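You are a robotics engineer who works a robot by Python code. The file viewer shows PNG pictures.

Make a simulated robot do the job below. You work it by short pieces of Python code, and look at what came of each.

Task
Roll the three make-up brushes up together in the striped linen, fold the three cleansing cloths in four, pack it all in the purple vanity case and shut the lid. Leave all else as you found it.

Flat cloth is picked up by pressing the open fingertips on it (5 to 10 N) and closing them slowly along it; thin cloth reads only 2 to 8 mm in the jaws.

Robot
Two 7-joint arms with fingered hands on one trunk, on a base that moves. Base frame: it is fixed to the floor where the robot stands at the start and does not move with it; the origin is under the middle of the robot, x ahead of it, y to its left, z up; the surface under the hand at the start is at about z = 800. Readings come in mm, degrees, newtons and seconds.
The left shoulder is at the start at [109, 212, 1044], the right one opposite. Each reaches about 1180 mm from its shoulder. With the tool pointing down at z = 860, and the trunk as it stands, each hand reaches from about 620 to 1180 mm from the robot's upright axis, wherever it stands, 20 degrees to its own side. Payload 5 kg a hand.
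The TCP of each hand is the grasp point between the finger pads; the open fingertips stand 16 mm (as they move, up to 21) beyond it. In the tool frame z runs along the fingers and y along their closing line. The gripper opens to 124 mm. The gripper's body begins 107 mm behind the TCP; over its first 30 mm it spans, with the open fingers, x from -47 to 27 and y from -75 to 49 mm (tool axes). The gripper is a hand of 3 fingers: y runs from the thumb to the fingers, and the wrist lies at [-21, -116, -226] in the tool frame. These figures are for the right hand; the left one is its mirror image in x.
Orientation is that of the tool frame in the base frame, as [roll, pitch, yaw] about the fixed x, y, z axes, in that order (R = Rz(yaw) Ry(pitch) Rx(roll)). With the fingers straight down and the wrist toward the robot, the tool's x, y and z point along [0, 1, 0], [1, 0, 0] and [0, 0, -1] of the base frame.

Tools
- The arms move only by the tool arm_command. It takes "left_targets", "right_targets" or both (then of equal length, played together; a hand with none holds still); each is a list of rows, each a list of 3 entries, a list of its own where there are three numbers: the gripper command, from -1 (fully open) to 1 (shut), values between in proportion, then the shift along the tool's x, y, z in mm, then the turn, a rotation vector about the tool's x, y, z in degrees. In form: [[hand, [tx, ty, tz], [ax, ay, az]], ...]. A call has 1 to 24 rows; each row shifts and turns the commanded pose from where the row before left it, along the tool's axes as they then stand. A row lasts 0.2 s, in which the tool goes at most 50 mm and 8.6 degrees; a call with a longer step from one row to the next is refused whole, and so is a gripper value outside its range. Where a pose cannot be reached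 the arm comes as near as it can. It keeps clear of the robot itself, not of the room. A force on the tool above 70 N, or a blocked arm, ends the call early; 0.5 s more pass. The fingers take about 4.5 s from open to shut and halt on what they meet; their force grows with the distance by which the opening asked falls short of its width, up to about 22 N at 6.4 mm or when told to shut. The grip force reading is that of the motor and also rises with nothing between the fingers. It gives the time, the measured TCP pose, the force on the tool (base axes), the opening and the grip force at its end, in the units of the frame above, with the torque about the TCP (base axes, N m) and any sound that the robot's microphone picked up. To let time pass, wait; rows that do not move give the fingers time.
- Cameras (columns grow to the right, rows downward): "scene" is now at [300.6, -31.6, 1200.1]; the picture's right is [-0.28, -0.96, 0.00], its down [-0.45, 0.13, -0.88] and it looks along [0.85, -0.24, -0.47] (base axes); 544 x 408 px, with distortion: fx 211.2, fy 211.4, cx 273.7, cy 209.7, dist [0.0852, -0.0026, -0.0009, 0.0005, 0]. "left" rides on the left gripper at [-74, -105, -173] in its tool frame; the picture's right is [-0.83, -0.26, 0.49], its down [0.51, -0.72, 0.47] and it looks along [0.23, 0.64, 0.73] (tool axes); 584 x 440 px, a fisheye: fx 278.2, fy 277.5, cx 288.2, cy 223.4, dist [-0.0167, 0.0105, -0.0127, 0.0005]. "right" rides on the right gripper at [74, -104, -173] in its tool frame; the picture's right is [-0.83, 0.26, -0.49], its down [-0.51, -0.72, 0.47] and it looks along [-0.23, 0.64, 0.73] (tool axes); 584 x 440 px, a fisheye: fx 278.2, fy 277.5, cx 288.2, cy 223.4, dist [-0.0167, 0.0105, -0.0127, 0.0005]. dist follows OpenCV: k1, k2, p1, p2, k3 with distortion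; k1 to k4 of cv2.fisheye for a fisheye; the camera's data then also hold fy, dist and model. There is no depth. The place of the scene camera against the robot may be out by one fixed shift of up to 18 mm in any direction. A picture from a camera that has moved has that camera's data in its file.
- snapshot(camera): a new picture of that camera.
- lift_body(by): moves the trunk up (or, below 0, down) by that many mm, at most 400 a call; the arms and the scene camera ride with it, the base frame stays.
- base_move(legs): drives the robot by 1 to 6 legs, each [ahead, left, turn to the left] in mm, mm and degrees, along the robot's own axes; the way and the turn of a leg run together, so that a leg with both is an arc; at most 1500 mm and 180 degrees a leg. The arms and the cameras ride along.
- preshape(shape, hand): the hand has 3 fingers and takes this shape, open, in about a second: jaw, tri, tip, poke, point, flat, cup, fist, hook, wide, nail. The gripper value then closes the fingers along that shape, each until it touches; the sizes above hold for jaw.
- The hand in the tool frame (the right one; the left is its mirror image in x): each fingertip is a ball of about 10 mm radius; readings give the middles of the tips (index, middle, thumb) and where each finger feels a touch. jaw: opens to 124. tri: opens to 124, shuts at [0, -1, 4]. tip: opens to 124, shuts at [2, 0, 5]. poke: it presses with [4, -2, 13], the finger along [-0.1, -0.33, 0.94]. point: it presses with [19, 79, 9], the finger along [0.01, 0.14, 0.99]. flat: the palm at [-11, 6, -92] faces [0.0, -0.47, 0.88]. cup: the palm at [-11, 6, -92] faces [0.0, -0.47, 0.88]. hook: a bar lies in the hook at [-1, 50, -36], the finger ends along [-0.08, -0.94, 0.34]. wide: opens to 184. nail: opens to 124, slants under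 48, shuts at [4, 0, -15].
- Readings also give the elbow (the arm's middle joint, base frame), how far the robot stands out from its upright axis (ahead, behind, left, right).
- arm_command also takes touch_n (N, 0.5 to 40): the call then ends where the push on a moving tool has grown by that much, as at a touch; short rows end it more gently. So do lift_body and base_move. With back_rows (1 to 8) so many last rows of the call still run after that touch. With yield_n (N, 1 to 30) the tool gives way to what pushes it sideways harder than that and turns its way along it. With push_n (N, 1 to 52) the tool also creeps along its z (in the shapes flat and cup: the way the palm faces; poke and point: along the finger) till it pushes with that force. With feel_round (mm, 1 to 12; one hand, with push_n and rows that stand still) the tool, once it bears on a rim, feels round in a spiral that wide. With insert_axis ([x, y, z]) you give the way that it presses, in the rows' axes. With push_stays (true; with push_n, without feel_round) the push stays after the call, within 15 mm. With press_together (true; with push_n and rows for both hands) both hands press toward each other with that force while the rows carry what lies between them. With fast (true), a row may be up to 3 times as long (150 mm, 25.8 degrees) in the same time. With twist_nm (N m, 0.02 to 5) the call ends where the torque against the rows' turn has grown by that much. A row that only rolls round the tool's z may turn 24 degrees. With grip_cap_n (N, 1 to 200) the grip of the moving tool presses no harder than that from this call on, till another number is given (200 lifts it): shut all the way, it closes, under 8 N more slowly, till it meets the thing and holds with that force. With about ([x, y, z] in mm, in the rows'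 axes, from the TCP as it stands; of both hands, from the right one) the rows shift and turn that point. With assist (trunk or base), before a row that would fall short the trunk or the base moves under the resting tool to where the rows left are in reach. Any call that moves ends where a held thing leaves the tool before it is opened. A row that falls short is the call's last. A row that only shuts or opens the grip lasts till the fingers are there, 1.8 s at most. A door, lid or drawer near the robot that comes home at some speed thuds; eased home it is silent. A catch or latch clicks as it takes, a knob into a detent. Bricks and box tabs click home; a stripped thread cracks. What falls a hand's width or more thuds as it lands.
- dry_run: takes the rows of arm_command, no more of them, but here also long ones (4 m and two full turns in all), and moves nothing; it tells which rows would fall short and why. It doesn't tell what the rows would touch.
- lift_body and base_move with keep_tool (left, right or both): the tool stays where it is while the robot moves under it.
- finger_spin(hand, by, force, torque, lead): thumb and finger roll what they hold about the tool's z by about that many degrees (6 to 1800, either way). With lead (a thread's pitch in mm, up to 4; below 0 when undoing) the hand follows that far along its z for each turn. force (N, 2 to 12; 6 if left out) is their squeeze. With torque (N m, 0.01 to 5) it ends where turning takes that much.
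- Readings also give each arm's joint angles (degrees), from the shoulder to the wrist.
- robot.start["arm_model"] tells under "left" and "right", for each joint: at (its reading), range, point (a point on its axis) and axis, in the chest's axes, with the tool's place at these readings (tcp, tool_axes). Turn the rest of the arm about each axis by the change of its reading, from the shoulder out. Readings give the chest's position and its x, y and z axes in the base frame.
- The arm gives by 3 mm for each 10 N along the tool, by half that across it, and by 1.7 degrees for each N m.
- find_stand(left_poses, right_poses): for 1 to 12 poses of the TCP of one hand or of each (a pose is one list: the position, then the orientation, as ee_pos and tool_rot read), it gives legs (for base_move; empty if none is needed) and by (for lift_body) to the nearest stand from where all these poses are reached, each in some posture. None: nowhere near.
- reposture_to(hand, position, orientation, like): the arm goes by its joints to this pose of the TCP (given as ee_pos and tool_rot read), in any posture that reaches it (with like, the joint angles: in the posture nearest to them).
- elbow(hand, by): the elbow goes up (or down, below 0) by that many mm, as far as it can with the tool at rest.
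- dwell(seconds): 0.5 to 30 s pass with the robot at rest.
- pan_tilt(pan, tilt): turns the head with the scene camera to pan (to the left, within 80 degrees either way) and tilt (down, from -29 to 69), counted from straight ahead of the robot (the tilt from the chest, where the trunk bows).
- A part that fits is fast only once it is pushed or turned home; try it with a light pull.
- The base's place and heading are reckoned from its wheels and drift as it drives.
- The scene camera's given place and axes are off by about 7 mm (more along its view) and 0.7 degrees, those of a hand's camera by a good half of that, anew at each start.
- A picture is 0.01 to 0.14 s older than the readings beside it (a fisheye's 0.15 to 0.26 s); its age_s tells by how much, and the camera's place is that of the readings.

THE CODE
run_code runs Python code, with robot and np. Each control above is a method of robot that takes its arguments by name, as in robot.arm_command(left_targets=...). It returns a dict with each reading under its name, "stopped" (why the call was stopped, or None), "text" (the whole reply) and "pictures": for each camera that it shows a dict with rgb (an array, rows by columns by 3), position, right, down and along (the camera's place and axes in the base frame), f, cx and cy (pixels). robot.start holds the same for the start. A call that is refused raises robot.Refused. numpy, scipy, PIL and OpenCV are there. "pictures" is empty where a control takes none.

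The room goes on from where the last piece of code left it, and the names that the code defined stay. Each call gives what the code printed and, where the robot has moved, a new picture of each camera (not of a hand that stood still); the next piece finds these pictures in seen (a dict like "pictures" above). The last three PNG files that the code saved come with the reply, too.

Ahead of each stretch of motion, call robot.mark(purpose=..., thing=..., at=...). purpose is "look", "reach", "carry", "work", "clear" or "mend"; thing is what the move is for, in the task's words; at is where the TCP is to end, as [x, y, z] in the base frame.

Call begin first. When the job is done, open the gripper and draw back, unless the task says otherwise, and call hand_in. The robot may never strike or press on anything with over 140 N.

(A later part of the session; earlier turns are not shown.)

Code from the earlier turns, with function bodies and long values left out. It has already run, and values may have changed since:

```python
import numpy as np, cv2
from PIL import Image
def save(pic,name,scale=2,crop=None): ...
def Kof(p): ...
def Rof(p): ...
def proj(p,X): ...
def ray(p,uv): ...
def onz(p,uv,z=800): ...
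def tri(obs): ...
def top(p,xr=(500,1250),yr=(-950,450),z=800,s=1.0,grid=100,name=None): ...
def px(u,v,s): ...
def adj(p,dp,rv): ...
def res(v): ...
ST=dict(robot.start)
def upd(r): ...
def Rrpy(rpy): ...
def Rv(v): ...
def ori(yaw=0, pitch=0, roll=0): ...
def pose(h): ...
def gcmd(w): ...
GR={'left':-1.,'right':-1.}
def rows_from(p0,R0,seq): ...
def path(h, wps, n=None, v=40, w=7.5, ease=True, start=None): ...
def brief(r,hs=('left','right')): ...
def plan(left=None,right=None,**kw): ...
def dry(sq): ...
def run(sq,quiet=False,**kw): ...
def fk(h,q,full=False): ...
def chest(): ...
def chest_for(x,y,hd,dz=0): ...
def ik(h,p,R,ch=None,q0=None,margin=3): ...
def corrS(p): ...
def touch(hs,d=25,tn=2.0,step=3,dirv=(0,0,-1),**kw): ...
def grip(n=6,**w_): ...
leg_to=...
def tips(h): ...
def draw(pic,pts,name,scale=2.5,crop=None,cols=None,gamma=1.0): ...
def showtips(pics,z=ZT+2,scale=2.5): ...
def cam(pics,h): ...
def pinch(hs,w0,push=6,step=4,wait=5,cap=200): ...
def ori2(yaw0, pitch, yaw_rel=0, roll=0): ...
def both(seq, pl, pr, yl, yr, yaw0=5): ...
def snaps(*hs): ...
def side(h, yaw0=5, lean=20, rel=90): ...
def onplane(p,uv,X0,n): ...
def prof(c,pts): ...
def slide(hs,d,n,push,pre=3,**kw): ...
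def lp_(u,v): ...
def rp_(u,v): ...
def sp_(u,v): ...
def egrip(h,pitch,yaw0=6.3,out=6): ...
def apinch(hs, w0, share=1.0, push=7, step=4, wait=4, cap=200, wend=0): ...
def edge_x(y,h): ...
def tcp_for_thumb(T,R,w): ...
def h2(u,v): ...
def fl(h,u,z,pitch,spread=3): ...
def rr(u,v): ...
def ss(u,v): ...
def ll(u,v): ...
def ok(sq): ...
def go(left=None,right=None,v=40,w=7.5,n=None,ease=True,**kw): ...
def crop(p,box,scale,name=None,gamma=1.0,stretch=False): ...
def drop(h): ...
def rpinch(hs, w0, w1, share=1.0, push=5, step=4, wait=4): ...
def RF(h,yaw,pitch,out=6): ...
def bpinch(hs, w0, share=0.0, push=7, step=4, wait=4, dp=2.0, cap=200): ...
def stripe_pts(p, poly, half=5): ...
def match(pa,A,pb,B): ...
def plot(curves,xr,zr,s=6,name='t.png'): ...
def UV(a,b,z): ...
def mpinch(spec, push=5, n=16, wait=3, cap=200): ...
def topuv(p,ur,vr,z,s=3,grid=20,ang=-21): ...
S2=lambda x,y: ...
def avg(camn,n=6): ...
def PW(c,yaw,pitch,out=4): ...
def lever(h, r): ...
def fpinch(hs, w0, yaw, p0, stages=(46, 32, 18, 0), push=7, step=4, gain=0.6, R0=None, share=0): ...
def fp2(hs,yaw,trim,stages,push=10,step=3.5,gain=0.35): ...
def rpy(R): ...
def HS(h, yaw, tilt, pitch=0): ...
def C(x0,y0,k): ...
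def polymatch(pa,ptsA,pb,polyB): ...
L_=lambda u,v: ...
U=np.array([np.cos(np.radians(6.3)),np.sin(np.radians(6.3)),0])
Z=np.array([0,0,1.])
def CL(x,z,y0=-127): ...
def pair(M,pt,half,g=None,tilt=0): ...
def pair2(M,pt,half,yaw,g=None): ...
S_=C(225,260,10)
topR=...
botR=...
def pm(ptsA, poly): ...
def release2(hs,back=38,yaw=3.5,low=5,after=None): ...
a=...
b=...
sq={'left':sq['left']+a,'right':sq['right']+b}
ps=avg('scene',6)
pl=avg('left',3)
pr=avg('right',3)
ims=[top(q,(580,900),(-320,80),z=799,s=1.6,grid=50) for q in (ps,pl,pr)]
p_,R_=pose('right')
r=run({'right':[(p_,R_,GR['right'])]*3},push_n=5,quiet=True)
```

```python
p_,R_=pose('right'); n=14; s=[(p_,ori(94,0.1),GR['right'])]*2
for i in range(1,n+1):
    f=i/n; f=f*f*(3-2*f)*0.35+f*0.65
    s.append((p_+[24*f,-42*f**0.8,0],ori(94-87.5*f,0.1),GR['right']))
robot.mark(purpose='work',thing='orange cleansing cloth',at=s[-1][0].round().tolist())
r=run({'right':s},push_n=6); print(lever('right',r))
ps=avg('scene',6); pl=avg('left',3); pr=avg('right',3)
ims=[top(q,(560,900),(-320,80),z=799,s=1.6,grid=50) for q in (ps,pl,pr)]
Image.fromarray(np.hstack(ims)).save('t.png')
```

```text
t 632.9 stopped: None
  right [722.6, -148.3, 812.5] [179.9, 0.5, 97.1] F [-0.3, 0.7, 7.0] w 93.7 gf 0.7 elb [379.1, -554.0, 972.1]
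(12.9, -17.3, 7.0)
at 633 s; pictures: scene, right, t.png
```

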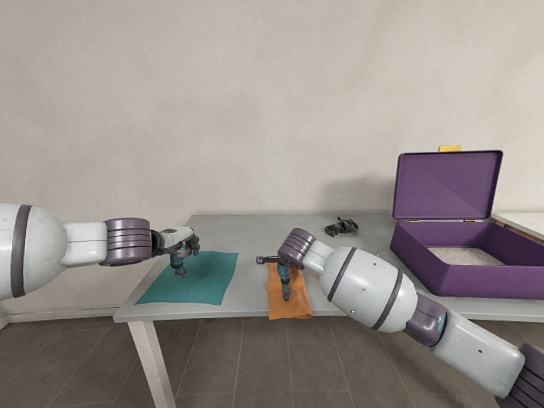

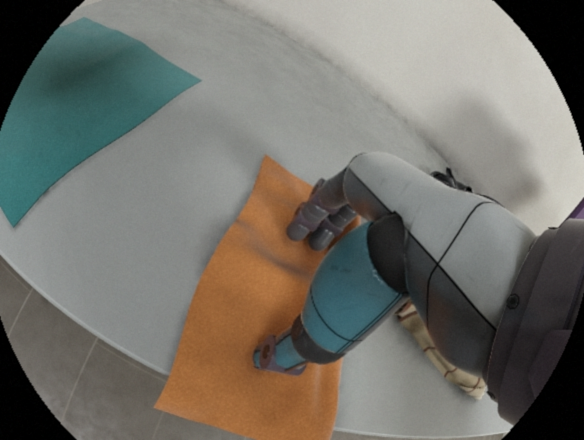

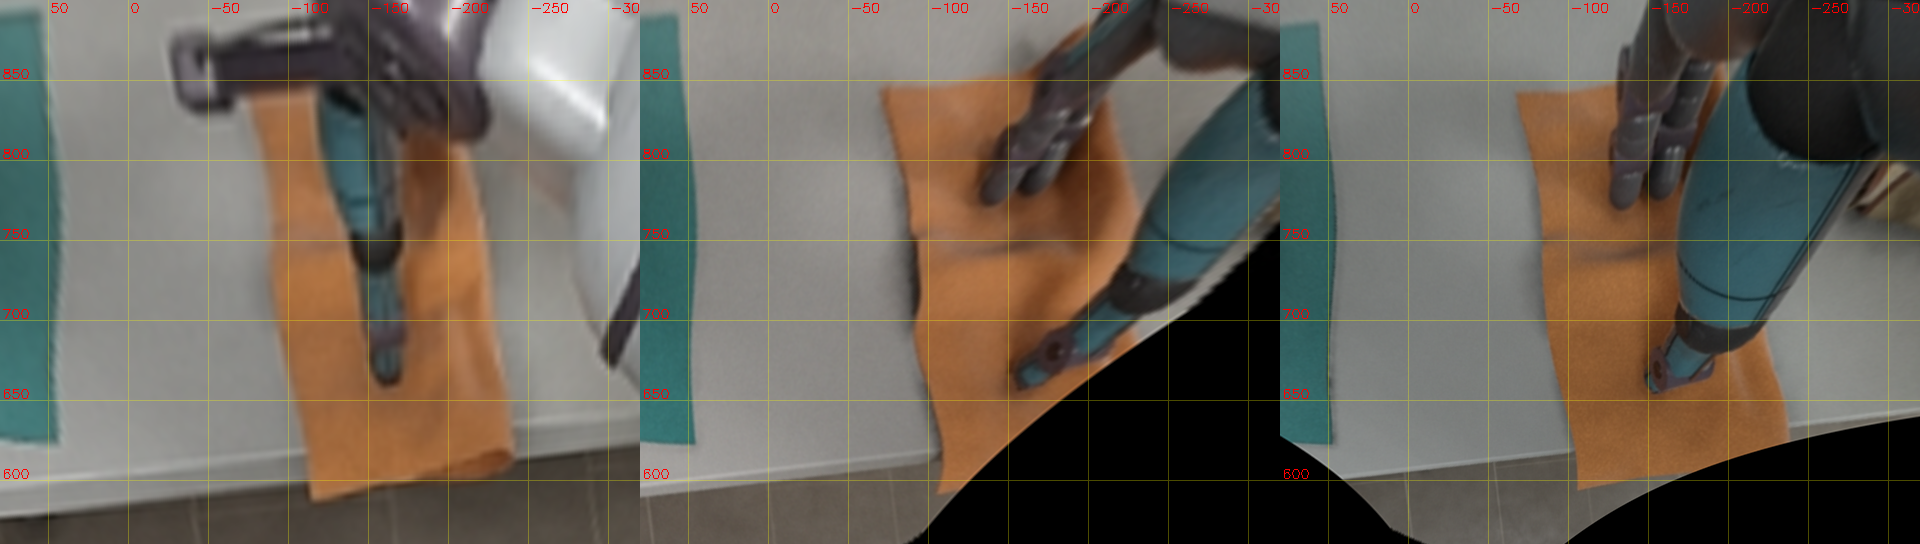

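```python
def edge_path(h,y,ex,yaw=6.3,w=56,pt=55,tilt=0,out=48):
    # waypoints that bring the thumb under a cloth overhanging the table's edge (at x=ex, y)
    Rg=HS(h,yaw,tilt,pt); Uu=Rv([0,0,6.3])[:,0]; E=np.array([ex,y,0.])
    T=lambda d,z:tcp_for_thumb(E-Uu*d+Z*z,Rg,w)
    return [(T(out+6,800),Rg,gcmd(w)),(T(out-4,768),Rg),(T(15,764),Rg)],(T(14,798),Rg)
p_,R_=pose('right')
Wp,Wup=edge_path('right',-170,622,yaw=8)
robot.mark(purpose='reach',thing='orange cleansing cloth',at=Wup[0].round().tolist())
r=go(right=[(p_+[0,0,12],R_,gcmd(104)),(p_+[-40,-6,55],ori(7,15),gcmd(56)),(Wp[0][0]+[5,0,35],ori(8,48))]+Wp,v=28,w=7.5)
ps=avg('scene',6); pr=avg('right',3)
print(tips('right'))
a=crop(ps,(240,250,340,350),8,gamma=0.85); b=crop(pr,(150,170,390,410),800/240,gamma=0.7)
Image.fromarray(np.hstack([a,b[:800]])).save('a.png')
```

```text
t 634.3 stopped: stopped in row 3 (right hand): the held thing left the tool; the commanded pose is now the measured one
  right [695.6, -151.5, 856.8] [168.9, 0.4, 96.7] F [0.1, 0.1, -0.2] w 66.7 gf 0.1 elb [363.1, -586.8, 969.1]
[[ 736.9 -138.4  859.7]
 [ 738.4 -162.7  860.1]
 [ 653.7 -156.2  844.3]]
at 635 s; pictures: scene, right, a.png
```

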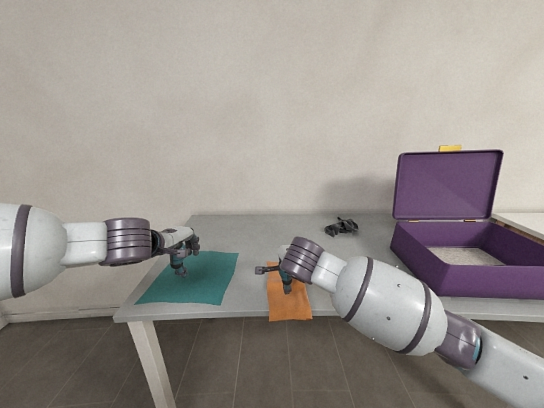

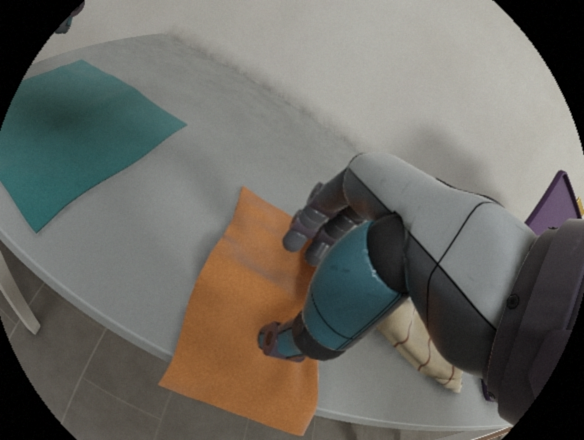

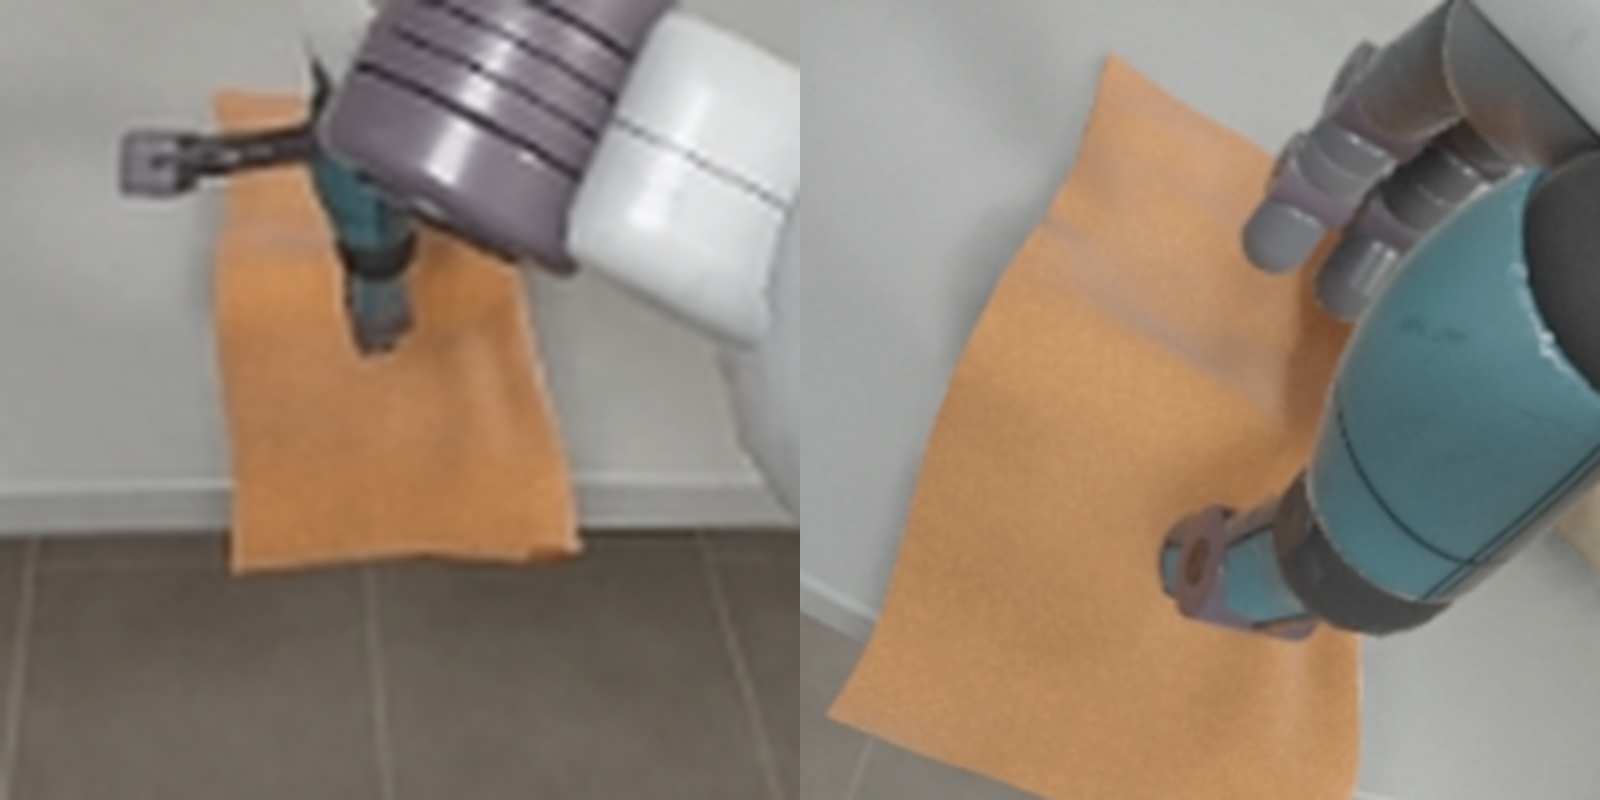

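```python
print(tri([(pr,(159,384)),(ps,(240+233/8-.5,250+574/8-.5))]),tri([(cam(seen,'right'),(302,435)),(ps,(240+582/8-.5,250+552/8-.5))]))
print(onz(pr,[(243,186)],799))
GR['right']=gcmd(66)
Wp,Wup=edge_path('right',-172,622,yaw=8,out=54)
r=go(right=[([620,-162,868],ori(7.5,32),gcmd(56)),(Wp[0][0]+[5,0,30],ori(8,50))]+Wp,v=28,w=7.5)
ps=avg('scene',6); pr=avg('right',3)
print(tips('right'))
a=crop(ps,(240,250,340,350),8,gamma=0.85); b=crop(pr,(150,170,390,410),800/240,gamma=0.7)
Image.fromarray(np.hstack([a,b[:800]])).save('a.png')
```

```text
(array([ 595.2, -111.2,  779.8]), [2.5, 2.5]) (array([ 607.9, -241.2,  789.2]), [3.6, 3.6])
[[841.5 -68.6 799. ]]
t 637.2 stopped: None
  right [625.5, -171.3, 797.4] [125.0, 0.1, 98.0] F [0.5, 0.7, -0.9] w 55.6 gf 0.1 elb [249.0, -646.9, 883.8]
[[ 649.2 -160.2  824.7]
 [ 653.  -182.   825.3]
 [ 606.8 -174.9  762.2]]
at 637 s; pictures: scene, right, a.png
```

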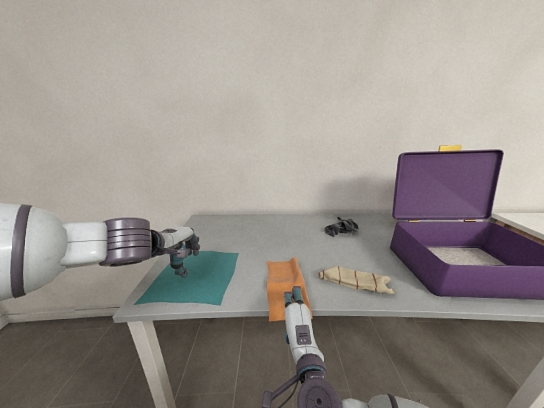

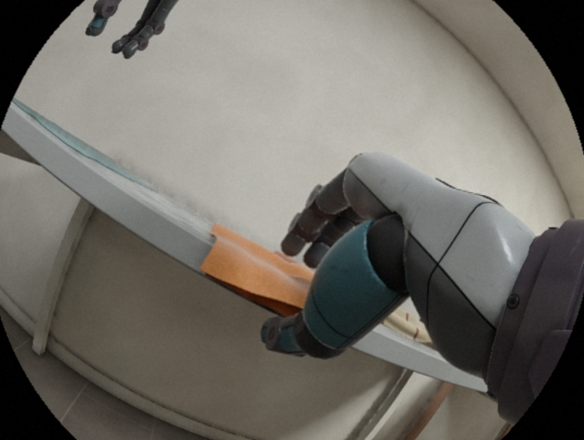

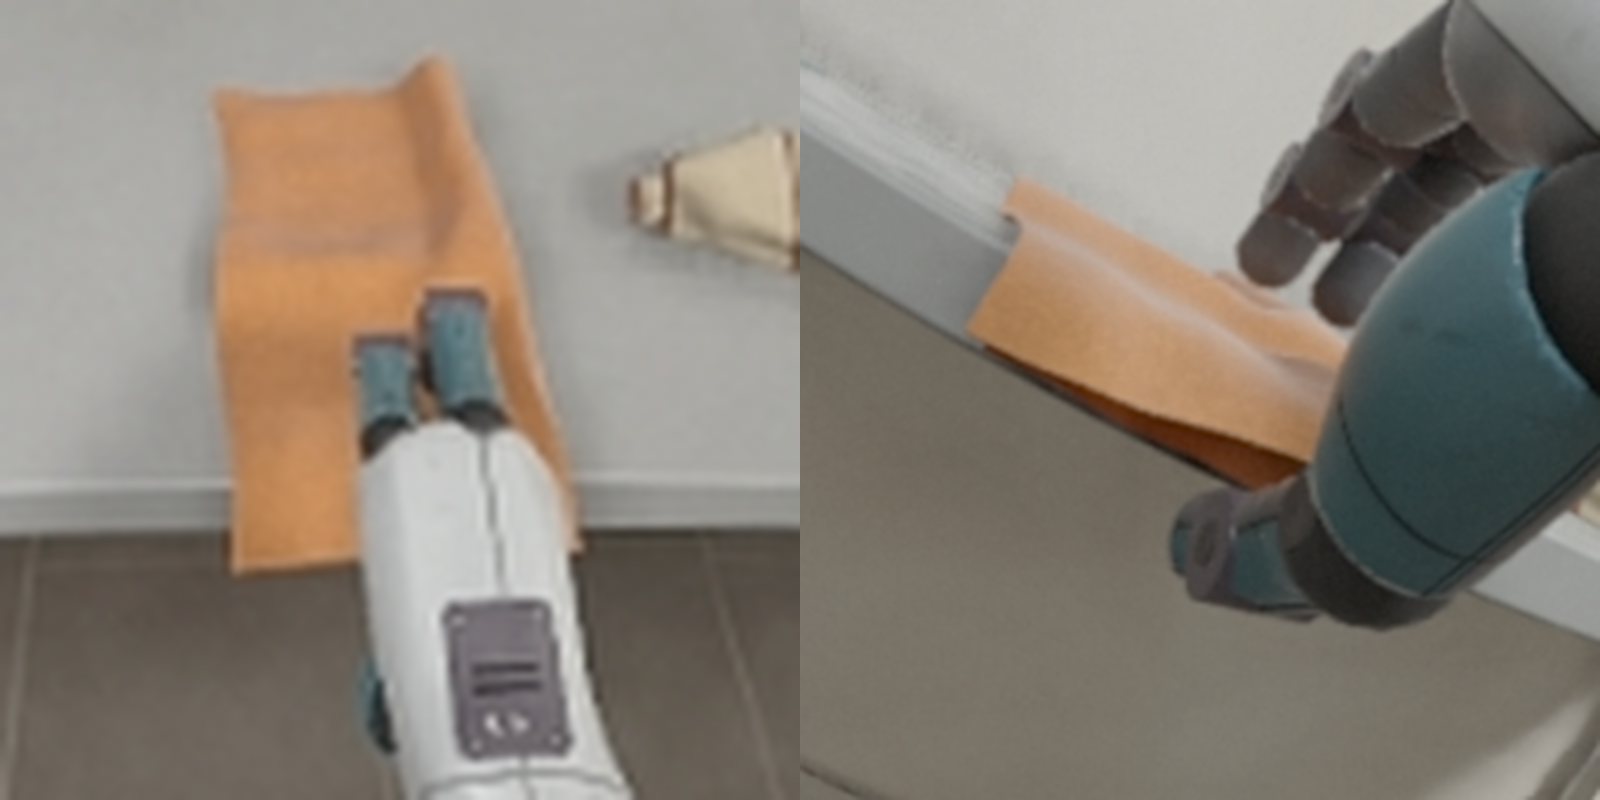

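```python
pr=avg('right',8); pl=avg('left',8)
a=crop(pr,(195,240,325,370),7,gamma=0.6); save(pl,'l.png',2)
Image.fromarray(a).save('a.png')
R_=C(195,240,7)
for y in (-150,-165): print(onplane(pr,[R_(330,440),R_(480,520),R_(600,530)],np.array([0,y,0.]),np.array([0,1.,0])).round())
```

```text
[[ 684. -150.  751.]
 [ 553. -150.  782.]
 [ 519. -150.  792.]]
[[ 845. -165.  714.]
 [ 634. -165.  763.]
 [ 582. -165.  779.]]
at 637 s; pictures: l.png, a.png
```

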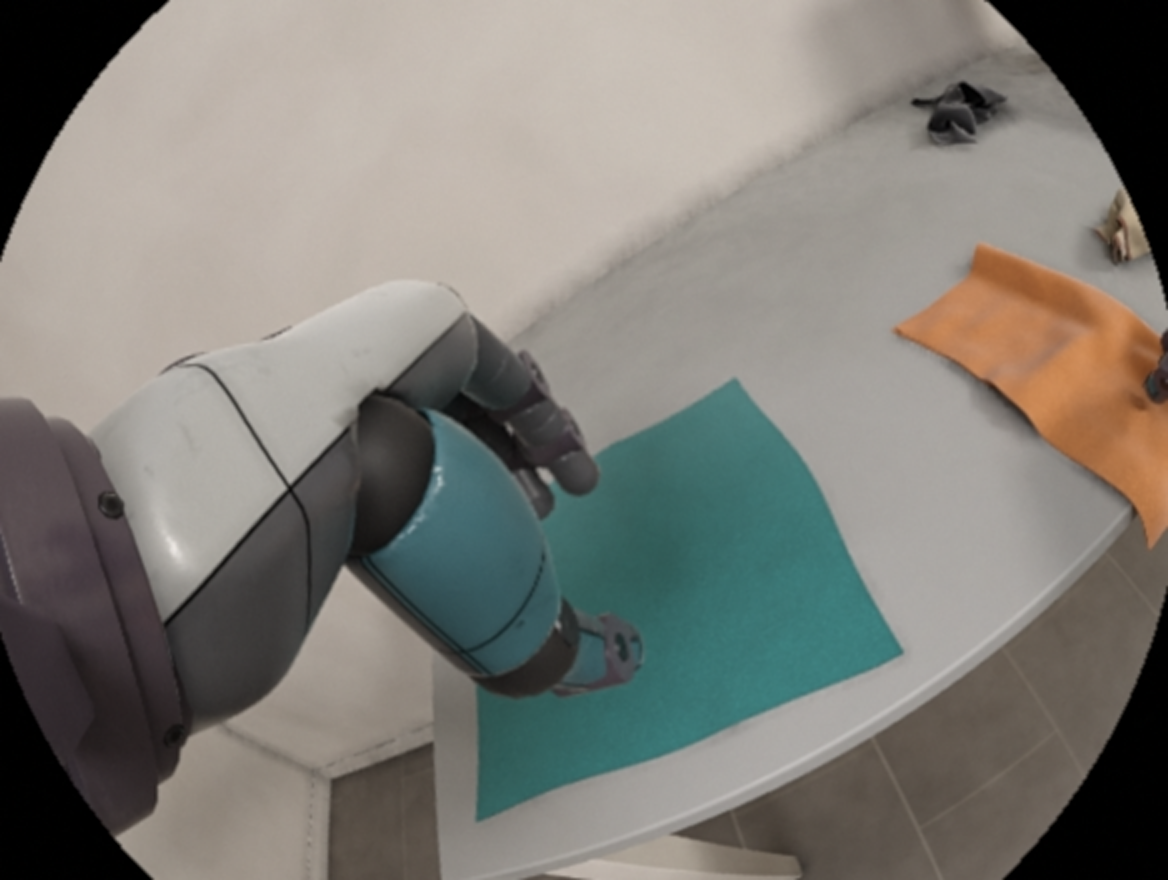

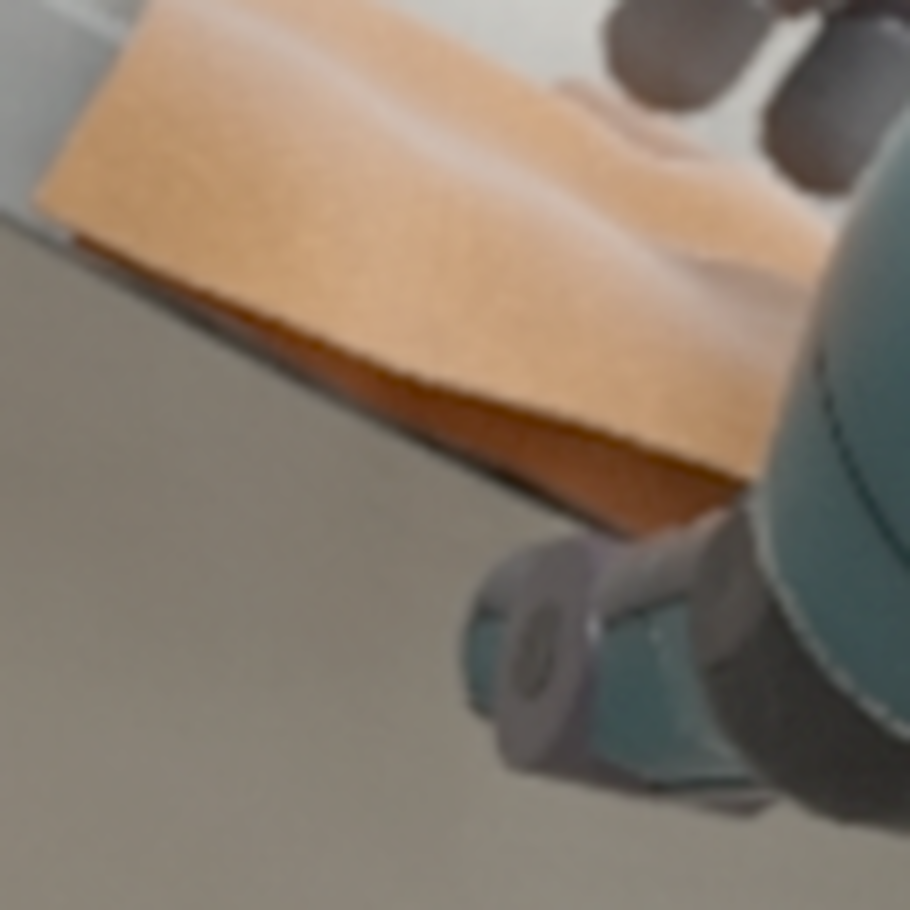

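```python
p_,R_=pose('right')
robot.mark(purpose='reach',thing='orange cleansing cloth',at=(p_+[2,0,38]).round().tolist())
s=[(p_+U*2.5+Z*dz,R_,gcmd(56)) for dz in (2,10,20,30,37)]
r=run({'right':s},quiet=True); print(ST['right_wrist_force'],tips('right'))
pr0=cam(snaps('right'),'right')
p_,R_=pose('right')
s=[(p_-R_[:,1]*k+Z*dz,R_,gcmd(x)) for k,dz,x in ((0,2,48),(1,3,40),(3,3,32),(5,3,24),(7,3,16),(8,3,8))]+[(p_-R_[:,1]*8+Z*3,R_,1.0)]*3
r=run({'right':s})
if ST['right_grip_force']<18: r=run({'right':[(*pose('right'),1.0)]*3})
print(r['right_fingertips'],tips('right'))
ps=avg('scene',6); pr=avg('right',3); pl=avg('left',3)
Image.fromarray(np.hstack([crop(pr0,(170,190,370,390),4,gamma=0.7),crop(pr,(170,190,370,390),4,gamma=0.7)])).save('a.png')
top(ps,(560,900),(-320,0),z=799,s=2,grid=50,name='t.png');
```

```text
[0.7, 0.2, -0.5] [[ 651.3 -159.5  861.8]
 [ 655.2 -181.4  862.4]
 [ 608.9 -174.3  799.4]]
t 642.3 stopped: None
  right [623.6, -171.2, 830.6] [125.0, 0.1, 98.0] F [0.8, 0.4, -0.5] w 0.0 gf 21.5 elb [255.0, -651.9, 891.7]
[[3.9, 5.9, 4.7], [-15.0, 1.9, 3.5], [-1.6, -12.4, 4.8]] [[ 630.2 -166.3  832.7]
 [ 629.6 -185.5  830.2]
 [ 620.7 -173.2  817.7]]
at 642 s; pictures: scene, right, a.png, t.png
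```

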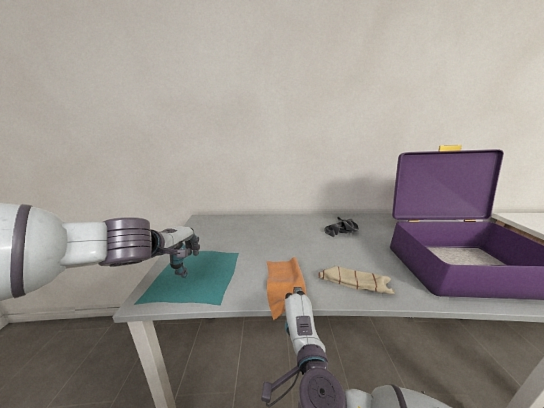

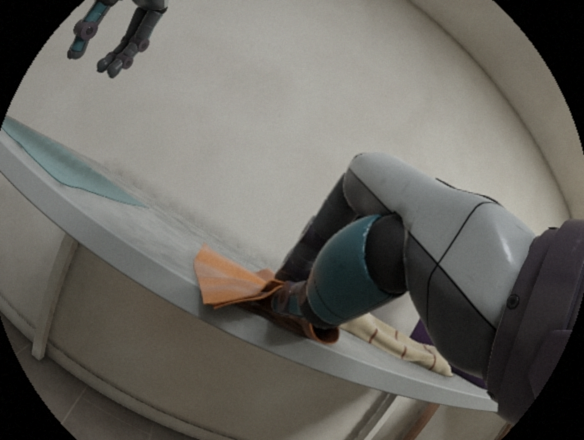

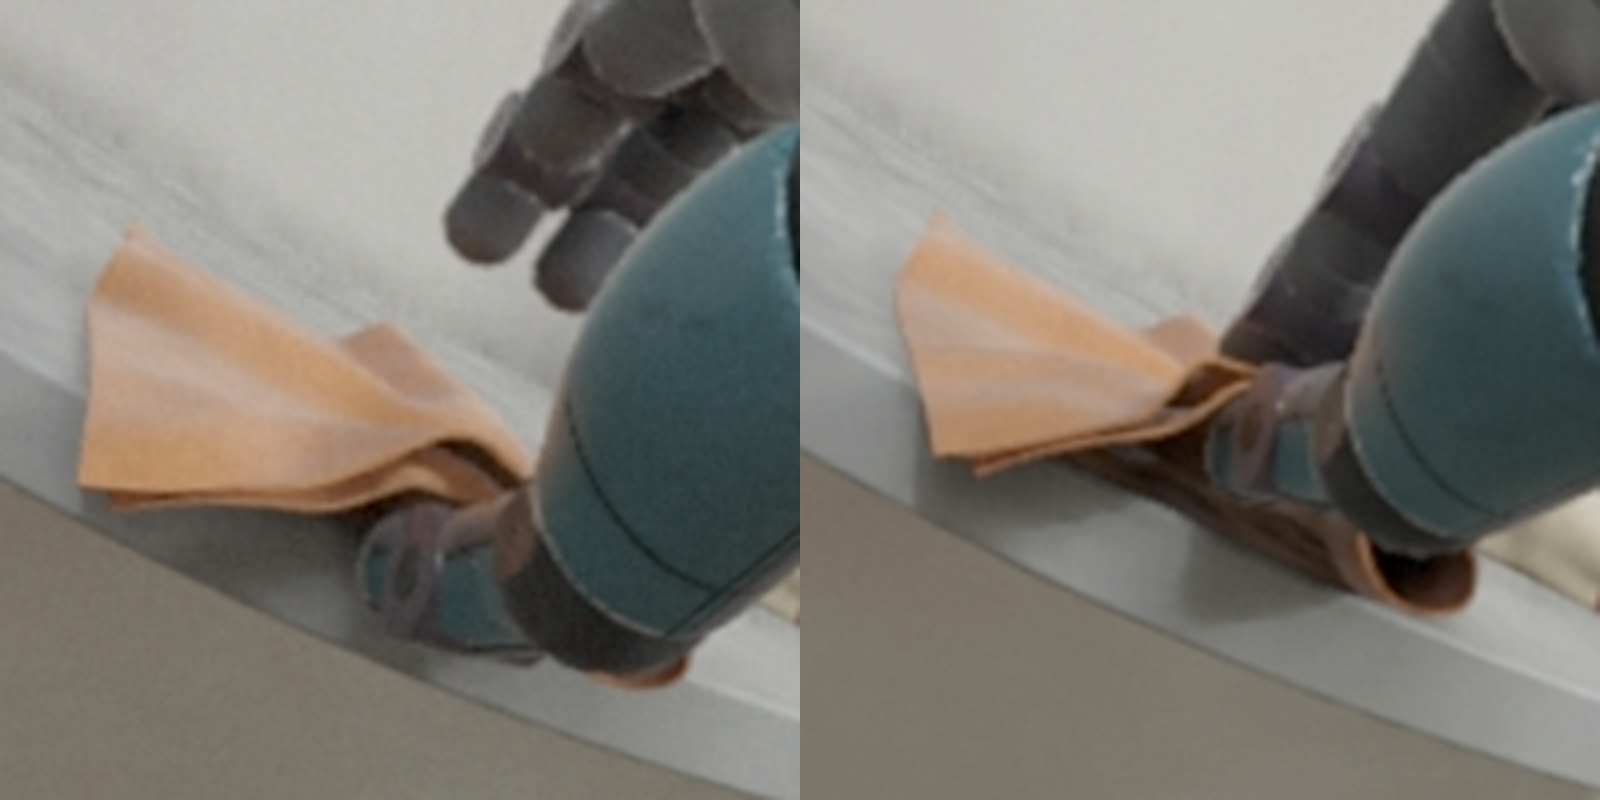

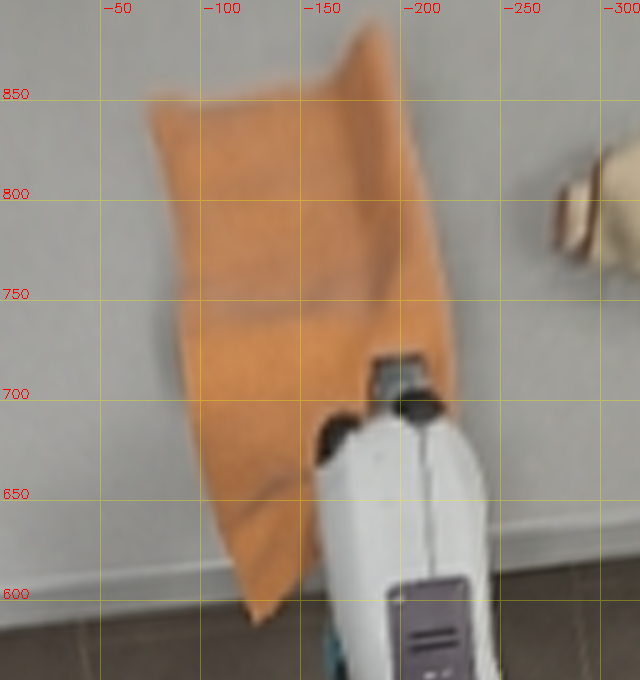

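```python
def chest_at(x,y,hd):
    x0,y0,h0=ST['robot x, y, heading']; cp,cR=chest(); Zr=Rv([0,0,hd-h0])
    return Zr@(cp-[x0,y0,0])+[x,y,0],Zr@cR
for bx in (-60,-20,20):
    ch=chest_at(bx,-204+(bx+112)*0.1,5.8); print(bx)
    for p_,R_ in ((pose('right')),((838,-137,826),ori(8,-52)),((880,-131,835),ori(8,-50))):
        q,e,ea,pts=ik('right',p_,R_,ch); print('  ',q.round(),round(e,1),round(ea,1),pts[3].round(),pts[5].round())
```

```text
-60
   [ 63.  40. -75. 122. -50. -73.  90.] 0.0 0.0 [ 285. -660.  886.] [ 378. -227.  865.]
   [107.  -8. -24.   9.  24. -95.  10.] 10.4 5.0 [ 495. -271. 1132.] [ 917. -153. 1066.]
   [109.  -7. -34.   9.  34. -89.  11.] 20.3 10.0 [ 497. -273. 1142.] [ 920. -156. 1084.]
-20
   [ 60.  41. -76. 126. -53. -76.  89.] 0.0 0.0 [ 309. -665.  880.] [ 378. -227.  865.]
   [ 100.   -6.  -23.   23.   23. -107.   13.] 0.0 0.0 [ 527. -286. 1075.] [ 946. -143. 1056.]
   [108.  -8. -22.   9.  22. -95.  10.] 8.0 3.9 [ 535. -266. 1137.] [ 957. -146. 1076.]
20
   [ 58.  42. -78. 130. -56. -79.  88.] 0.0 0.0 [ 331. -668.  874.] [ 378. -227.  865.]
   [  94.    4.  -43.   45.   47. -112.   26.] 0.0 0.0 [ 560. -356. 1019.] [ 946. -143. 1056.]
   [  98.   -5.  -26.   29.   26. -108.   15.] 0.0 0.0 [ 565. -293. 1060.] [ 980. -139. 1069.]
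at 642 s; pictures: none, as the robot has not moved
```

```python
robot.mark(purpose='work',thing='orange cleansing cloth',at=[832,-138,836])
r=upd(robot.base_move(legs=[leg_to(20,-191,5.8)],keep_tool='right')); brief(r); print(ST['robot x, y, heading'])
U8=Rv([0,0,8])[:,0]; H=np.array([724,-155,803.])
def arc(H,Uu,ang,rad): return H+Uu*rad*np.cos(np.radians(ang))+Z*rad*np.sin(np.radians(ang))
W=[(arc(H,U8,140,106),ori(8,42)),(arc(H,U8,112,108),ori(8,18)),(arc(H,U8,85,108),ori(8,-8))]
r=go(right=W,v=20,w=6)
ps=avg('scene',6); pl=avg('left',4)
a=crop(ps,(235,255,335,355),8,gamma=0.85); Image.fromarray(a).save('a.png'); save(pl,'l.png',2)
```

```text
t 645.4 stopped: None
  left [788.9, 163.0, 930.4] [164.9, 0.0, 93.5] F [-0.1, -0.1, 0.1] w 54.9 gf 0.1 elb [296.9, 450.0, 1250.8]
  right [620.2, -172.5, 831.2] [125.0, 0.1, 98.0] F [0.8, 0.3, 0.0] w 0.0 gf 22.4 elb [328.0, -669.2, 876.0]
[14.2, -188.8, 5.8]
t 648.1 stopped: None
  right [732.5, -153.8, 910.4] [-171.9, -0.1, 98.0] F [-0.4, 0.1, -0.1] w 0.0 gf 22.4 elb [497.1, -561.0, 970.1]
at 649 s; pictures: scene, right, left, a.png, l.png
```

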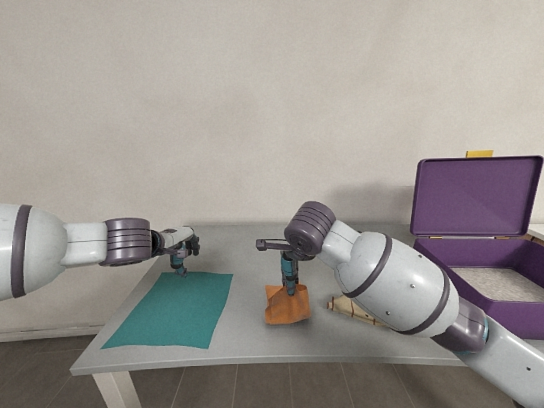

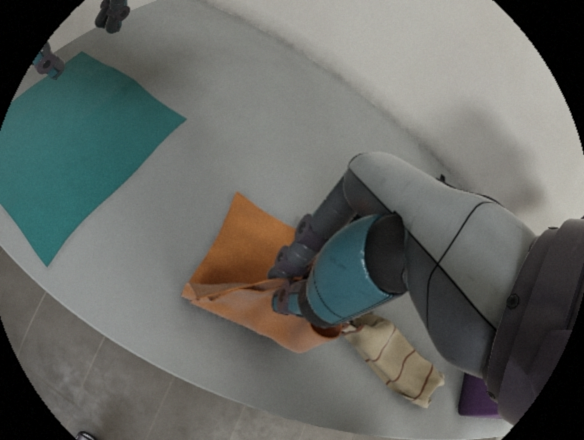

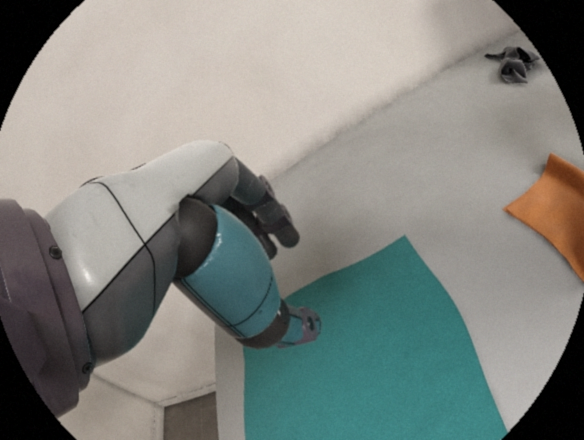

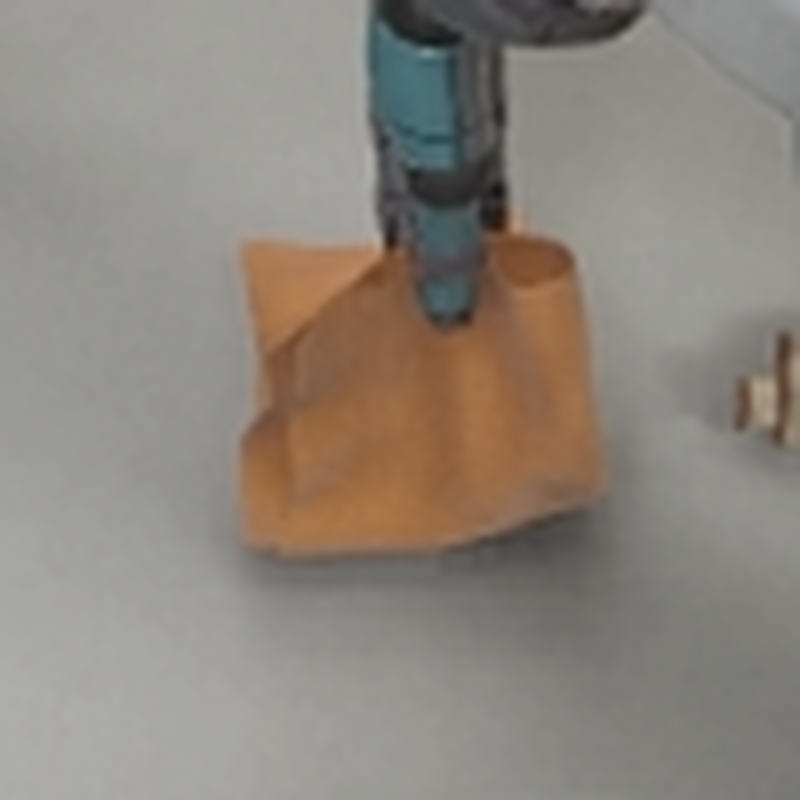

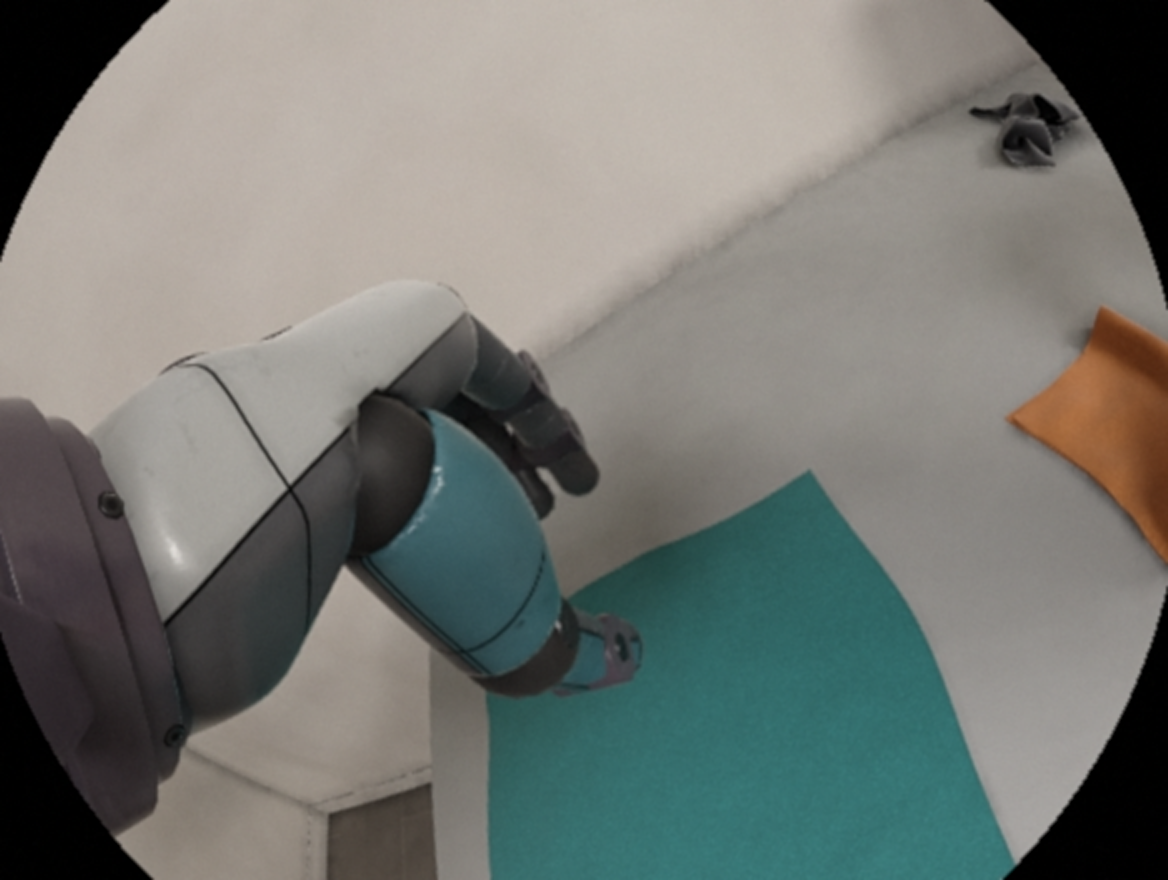

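```python
top(ps,(640,920),(-280,-20),z=799,s=2,grid=50,name='t0.png')
W=[(arc(H,U8,58,108),ori(8,-30)),(arc(H,U8,35,110),ori(8,-46)),(arc(H,U8,19,113),ori(8,-52))]
r=go(right=W,v=18,w=6); print(tips('right'))
ps=avg('scene',6); pl=avg('left',4); pr=avg('right',4)
a=crop(ps,(235,245,335,345),8,gamma=0.85); Image.fromarray(a).save('a.png')
ims=[top(q,(640,920),(-280,-20),z=801,s=2,grid=50) for q in (ps,pl,pr)]
Image.fromarray(np.hstack(ims)).save('t.png')
```

```text
t 651.9 stopped: None
  right [830.9, -139.9, 840.2] [-128.0, -0.1, 97.9] F [-0.6, 0.1, 0.0] w 0.0 gf 22.5 elb [573.1, -396.9, 1067.1]
[[ 828.4 -129.8  832.2]
 [ 831.  -156.2  835.1]
 [ 820.6 -142.5  846.7]]
at 652 s; pictures: scene, right, t0.png, a.png, t.png
```

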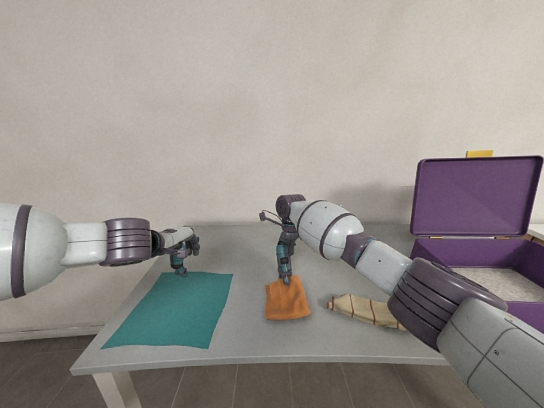

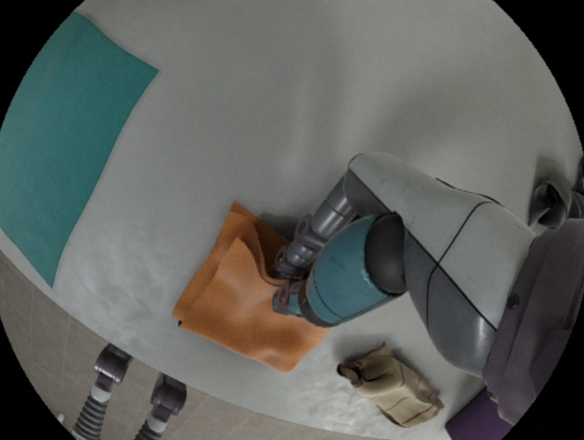

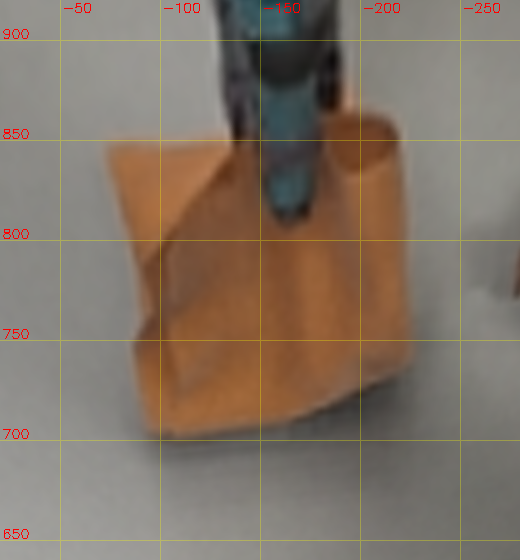

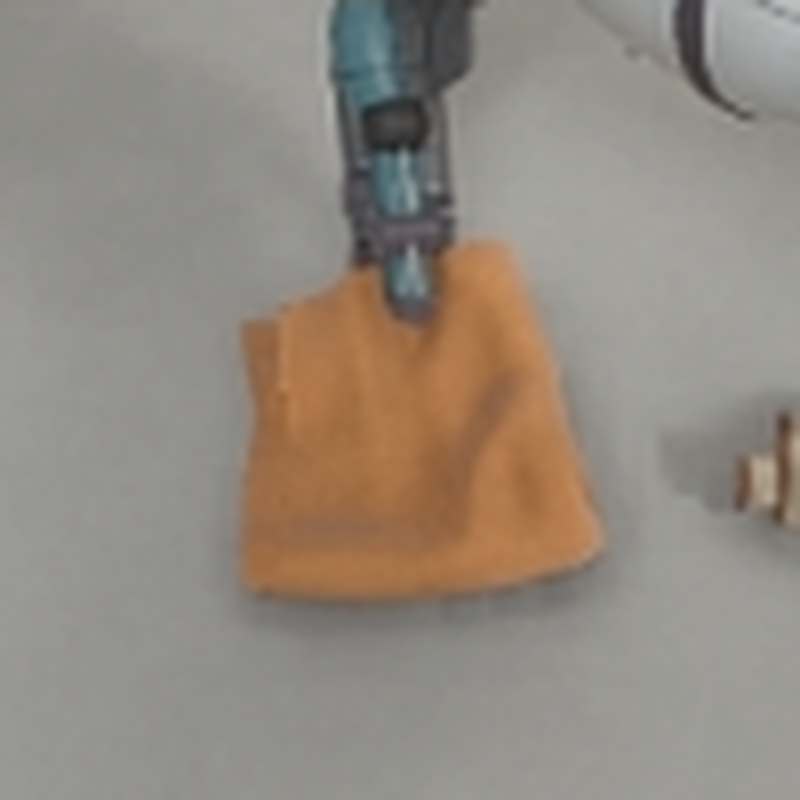

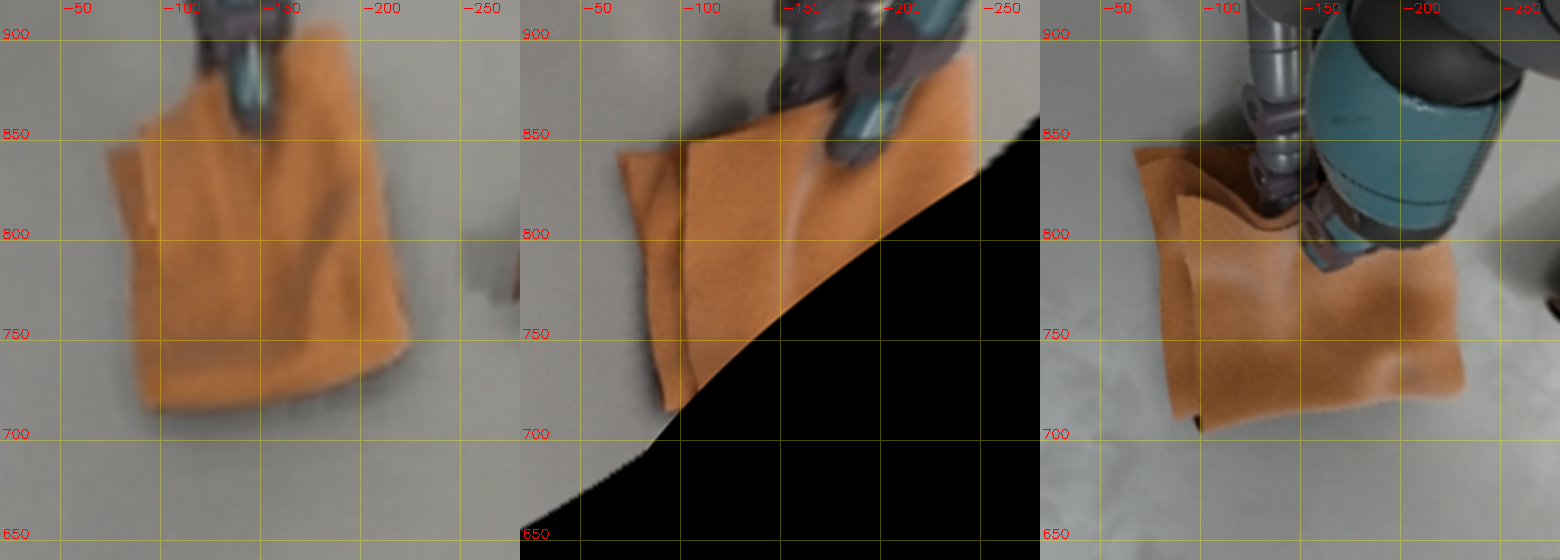

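```python
p_,R_=pose('right'); p1=p_+[7,6,-9]
s=[(p_+(p1-p_)*f,R_,1.0) for f in (0.5,1.0)]
s+=[(p1-R_[:,1]*k,R_,gcmd(x)) for k,x in ((1,14),(4,20),(7,26),(9,30),(9,30))]
p2=s[-1][0]
s+=[(p2+U8*36*f,ori(8,-52+6*f),gcmd(34)) for f in (0.2,0.55,0.85,1.0)]
s+=path('right',[(p2+U8*38+Z*35,ori(8,-36),gcmd(50)),([830,-150,925],ori(20,-10),gcmd(84))],start=s[-1][:2],v=30)
robot.mark(purpose='clear',thing='orange cleansing cloth',at=[830,-150,925])
if ok({'right':s}): r=run({'right':s})
ps=avg('scene',6); pl=avg('left',4); pr=avg('right',4)
a=crop(ps,(235,245,335,345),8,gamma=0.85); Image.fromarray(a).save('a.png')
ims=[top(q,(640,920),(-280,-20),z=804,s=2,grid=50) for q in (ps,pl,pr)]
Image.fromarray(np.hstack(ims)).save('t.png')
```

```text
t 656.1 stopped: None
  right [829.8, -149.8, 925.3] [-170.1, 0.0, 110.0] F [0.2, -0.3, -0.4] w 80.6 gf 0.0 elb [538.9, -559.9, 1058.2]
at 656 s; pictures: scene, right, a.png, t.png
```

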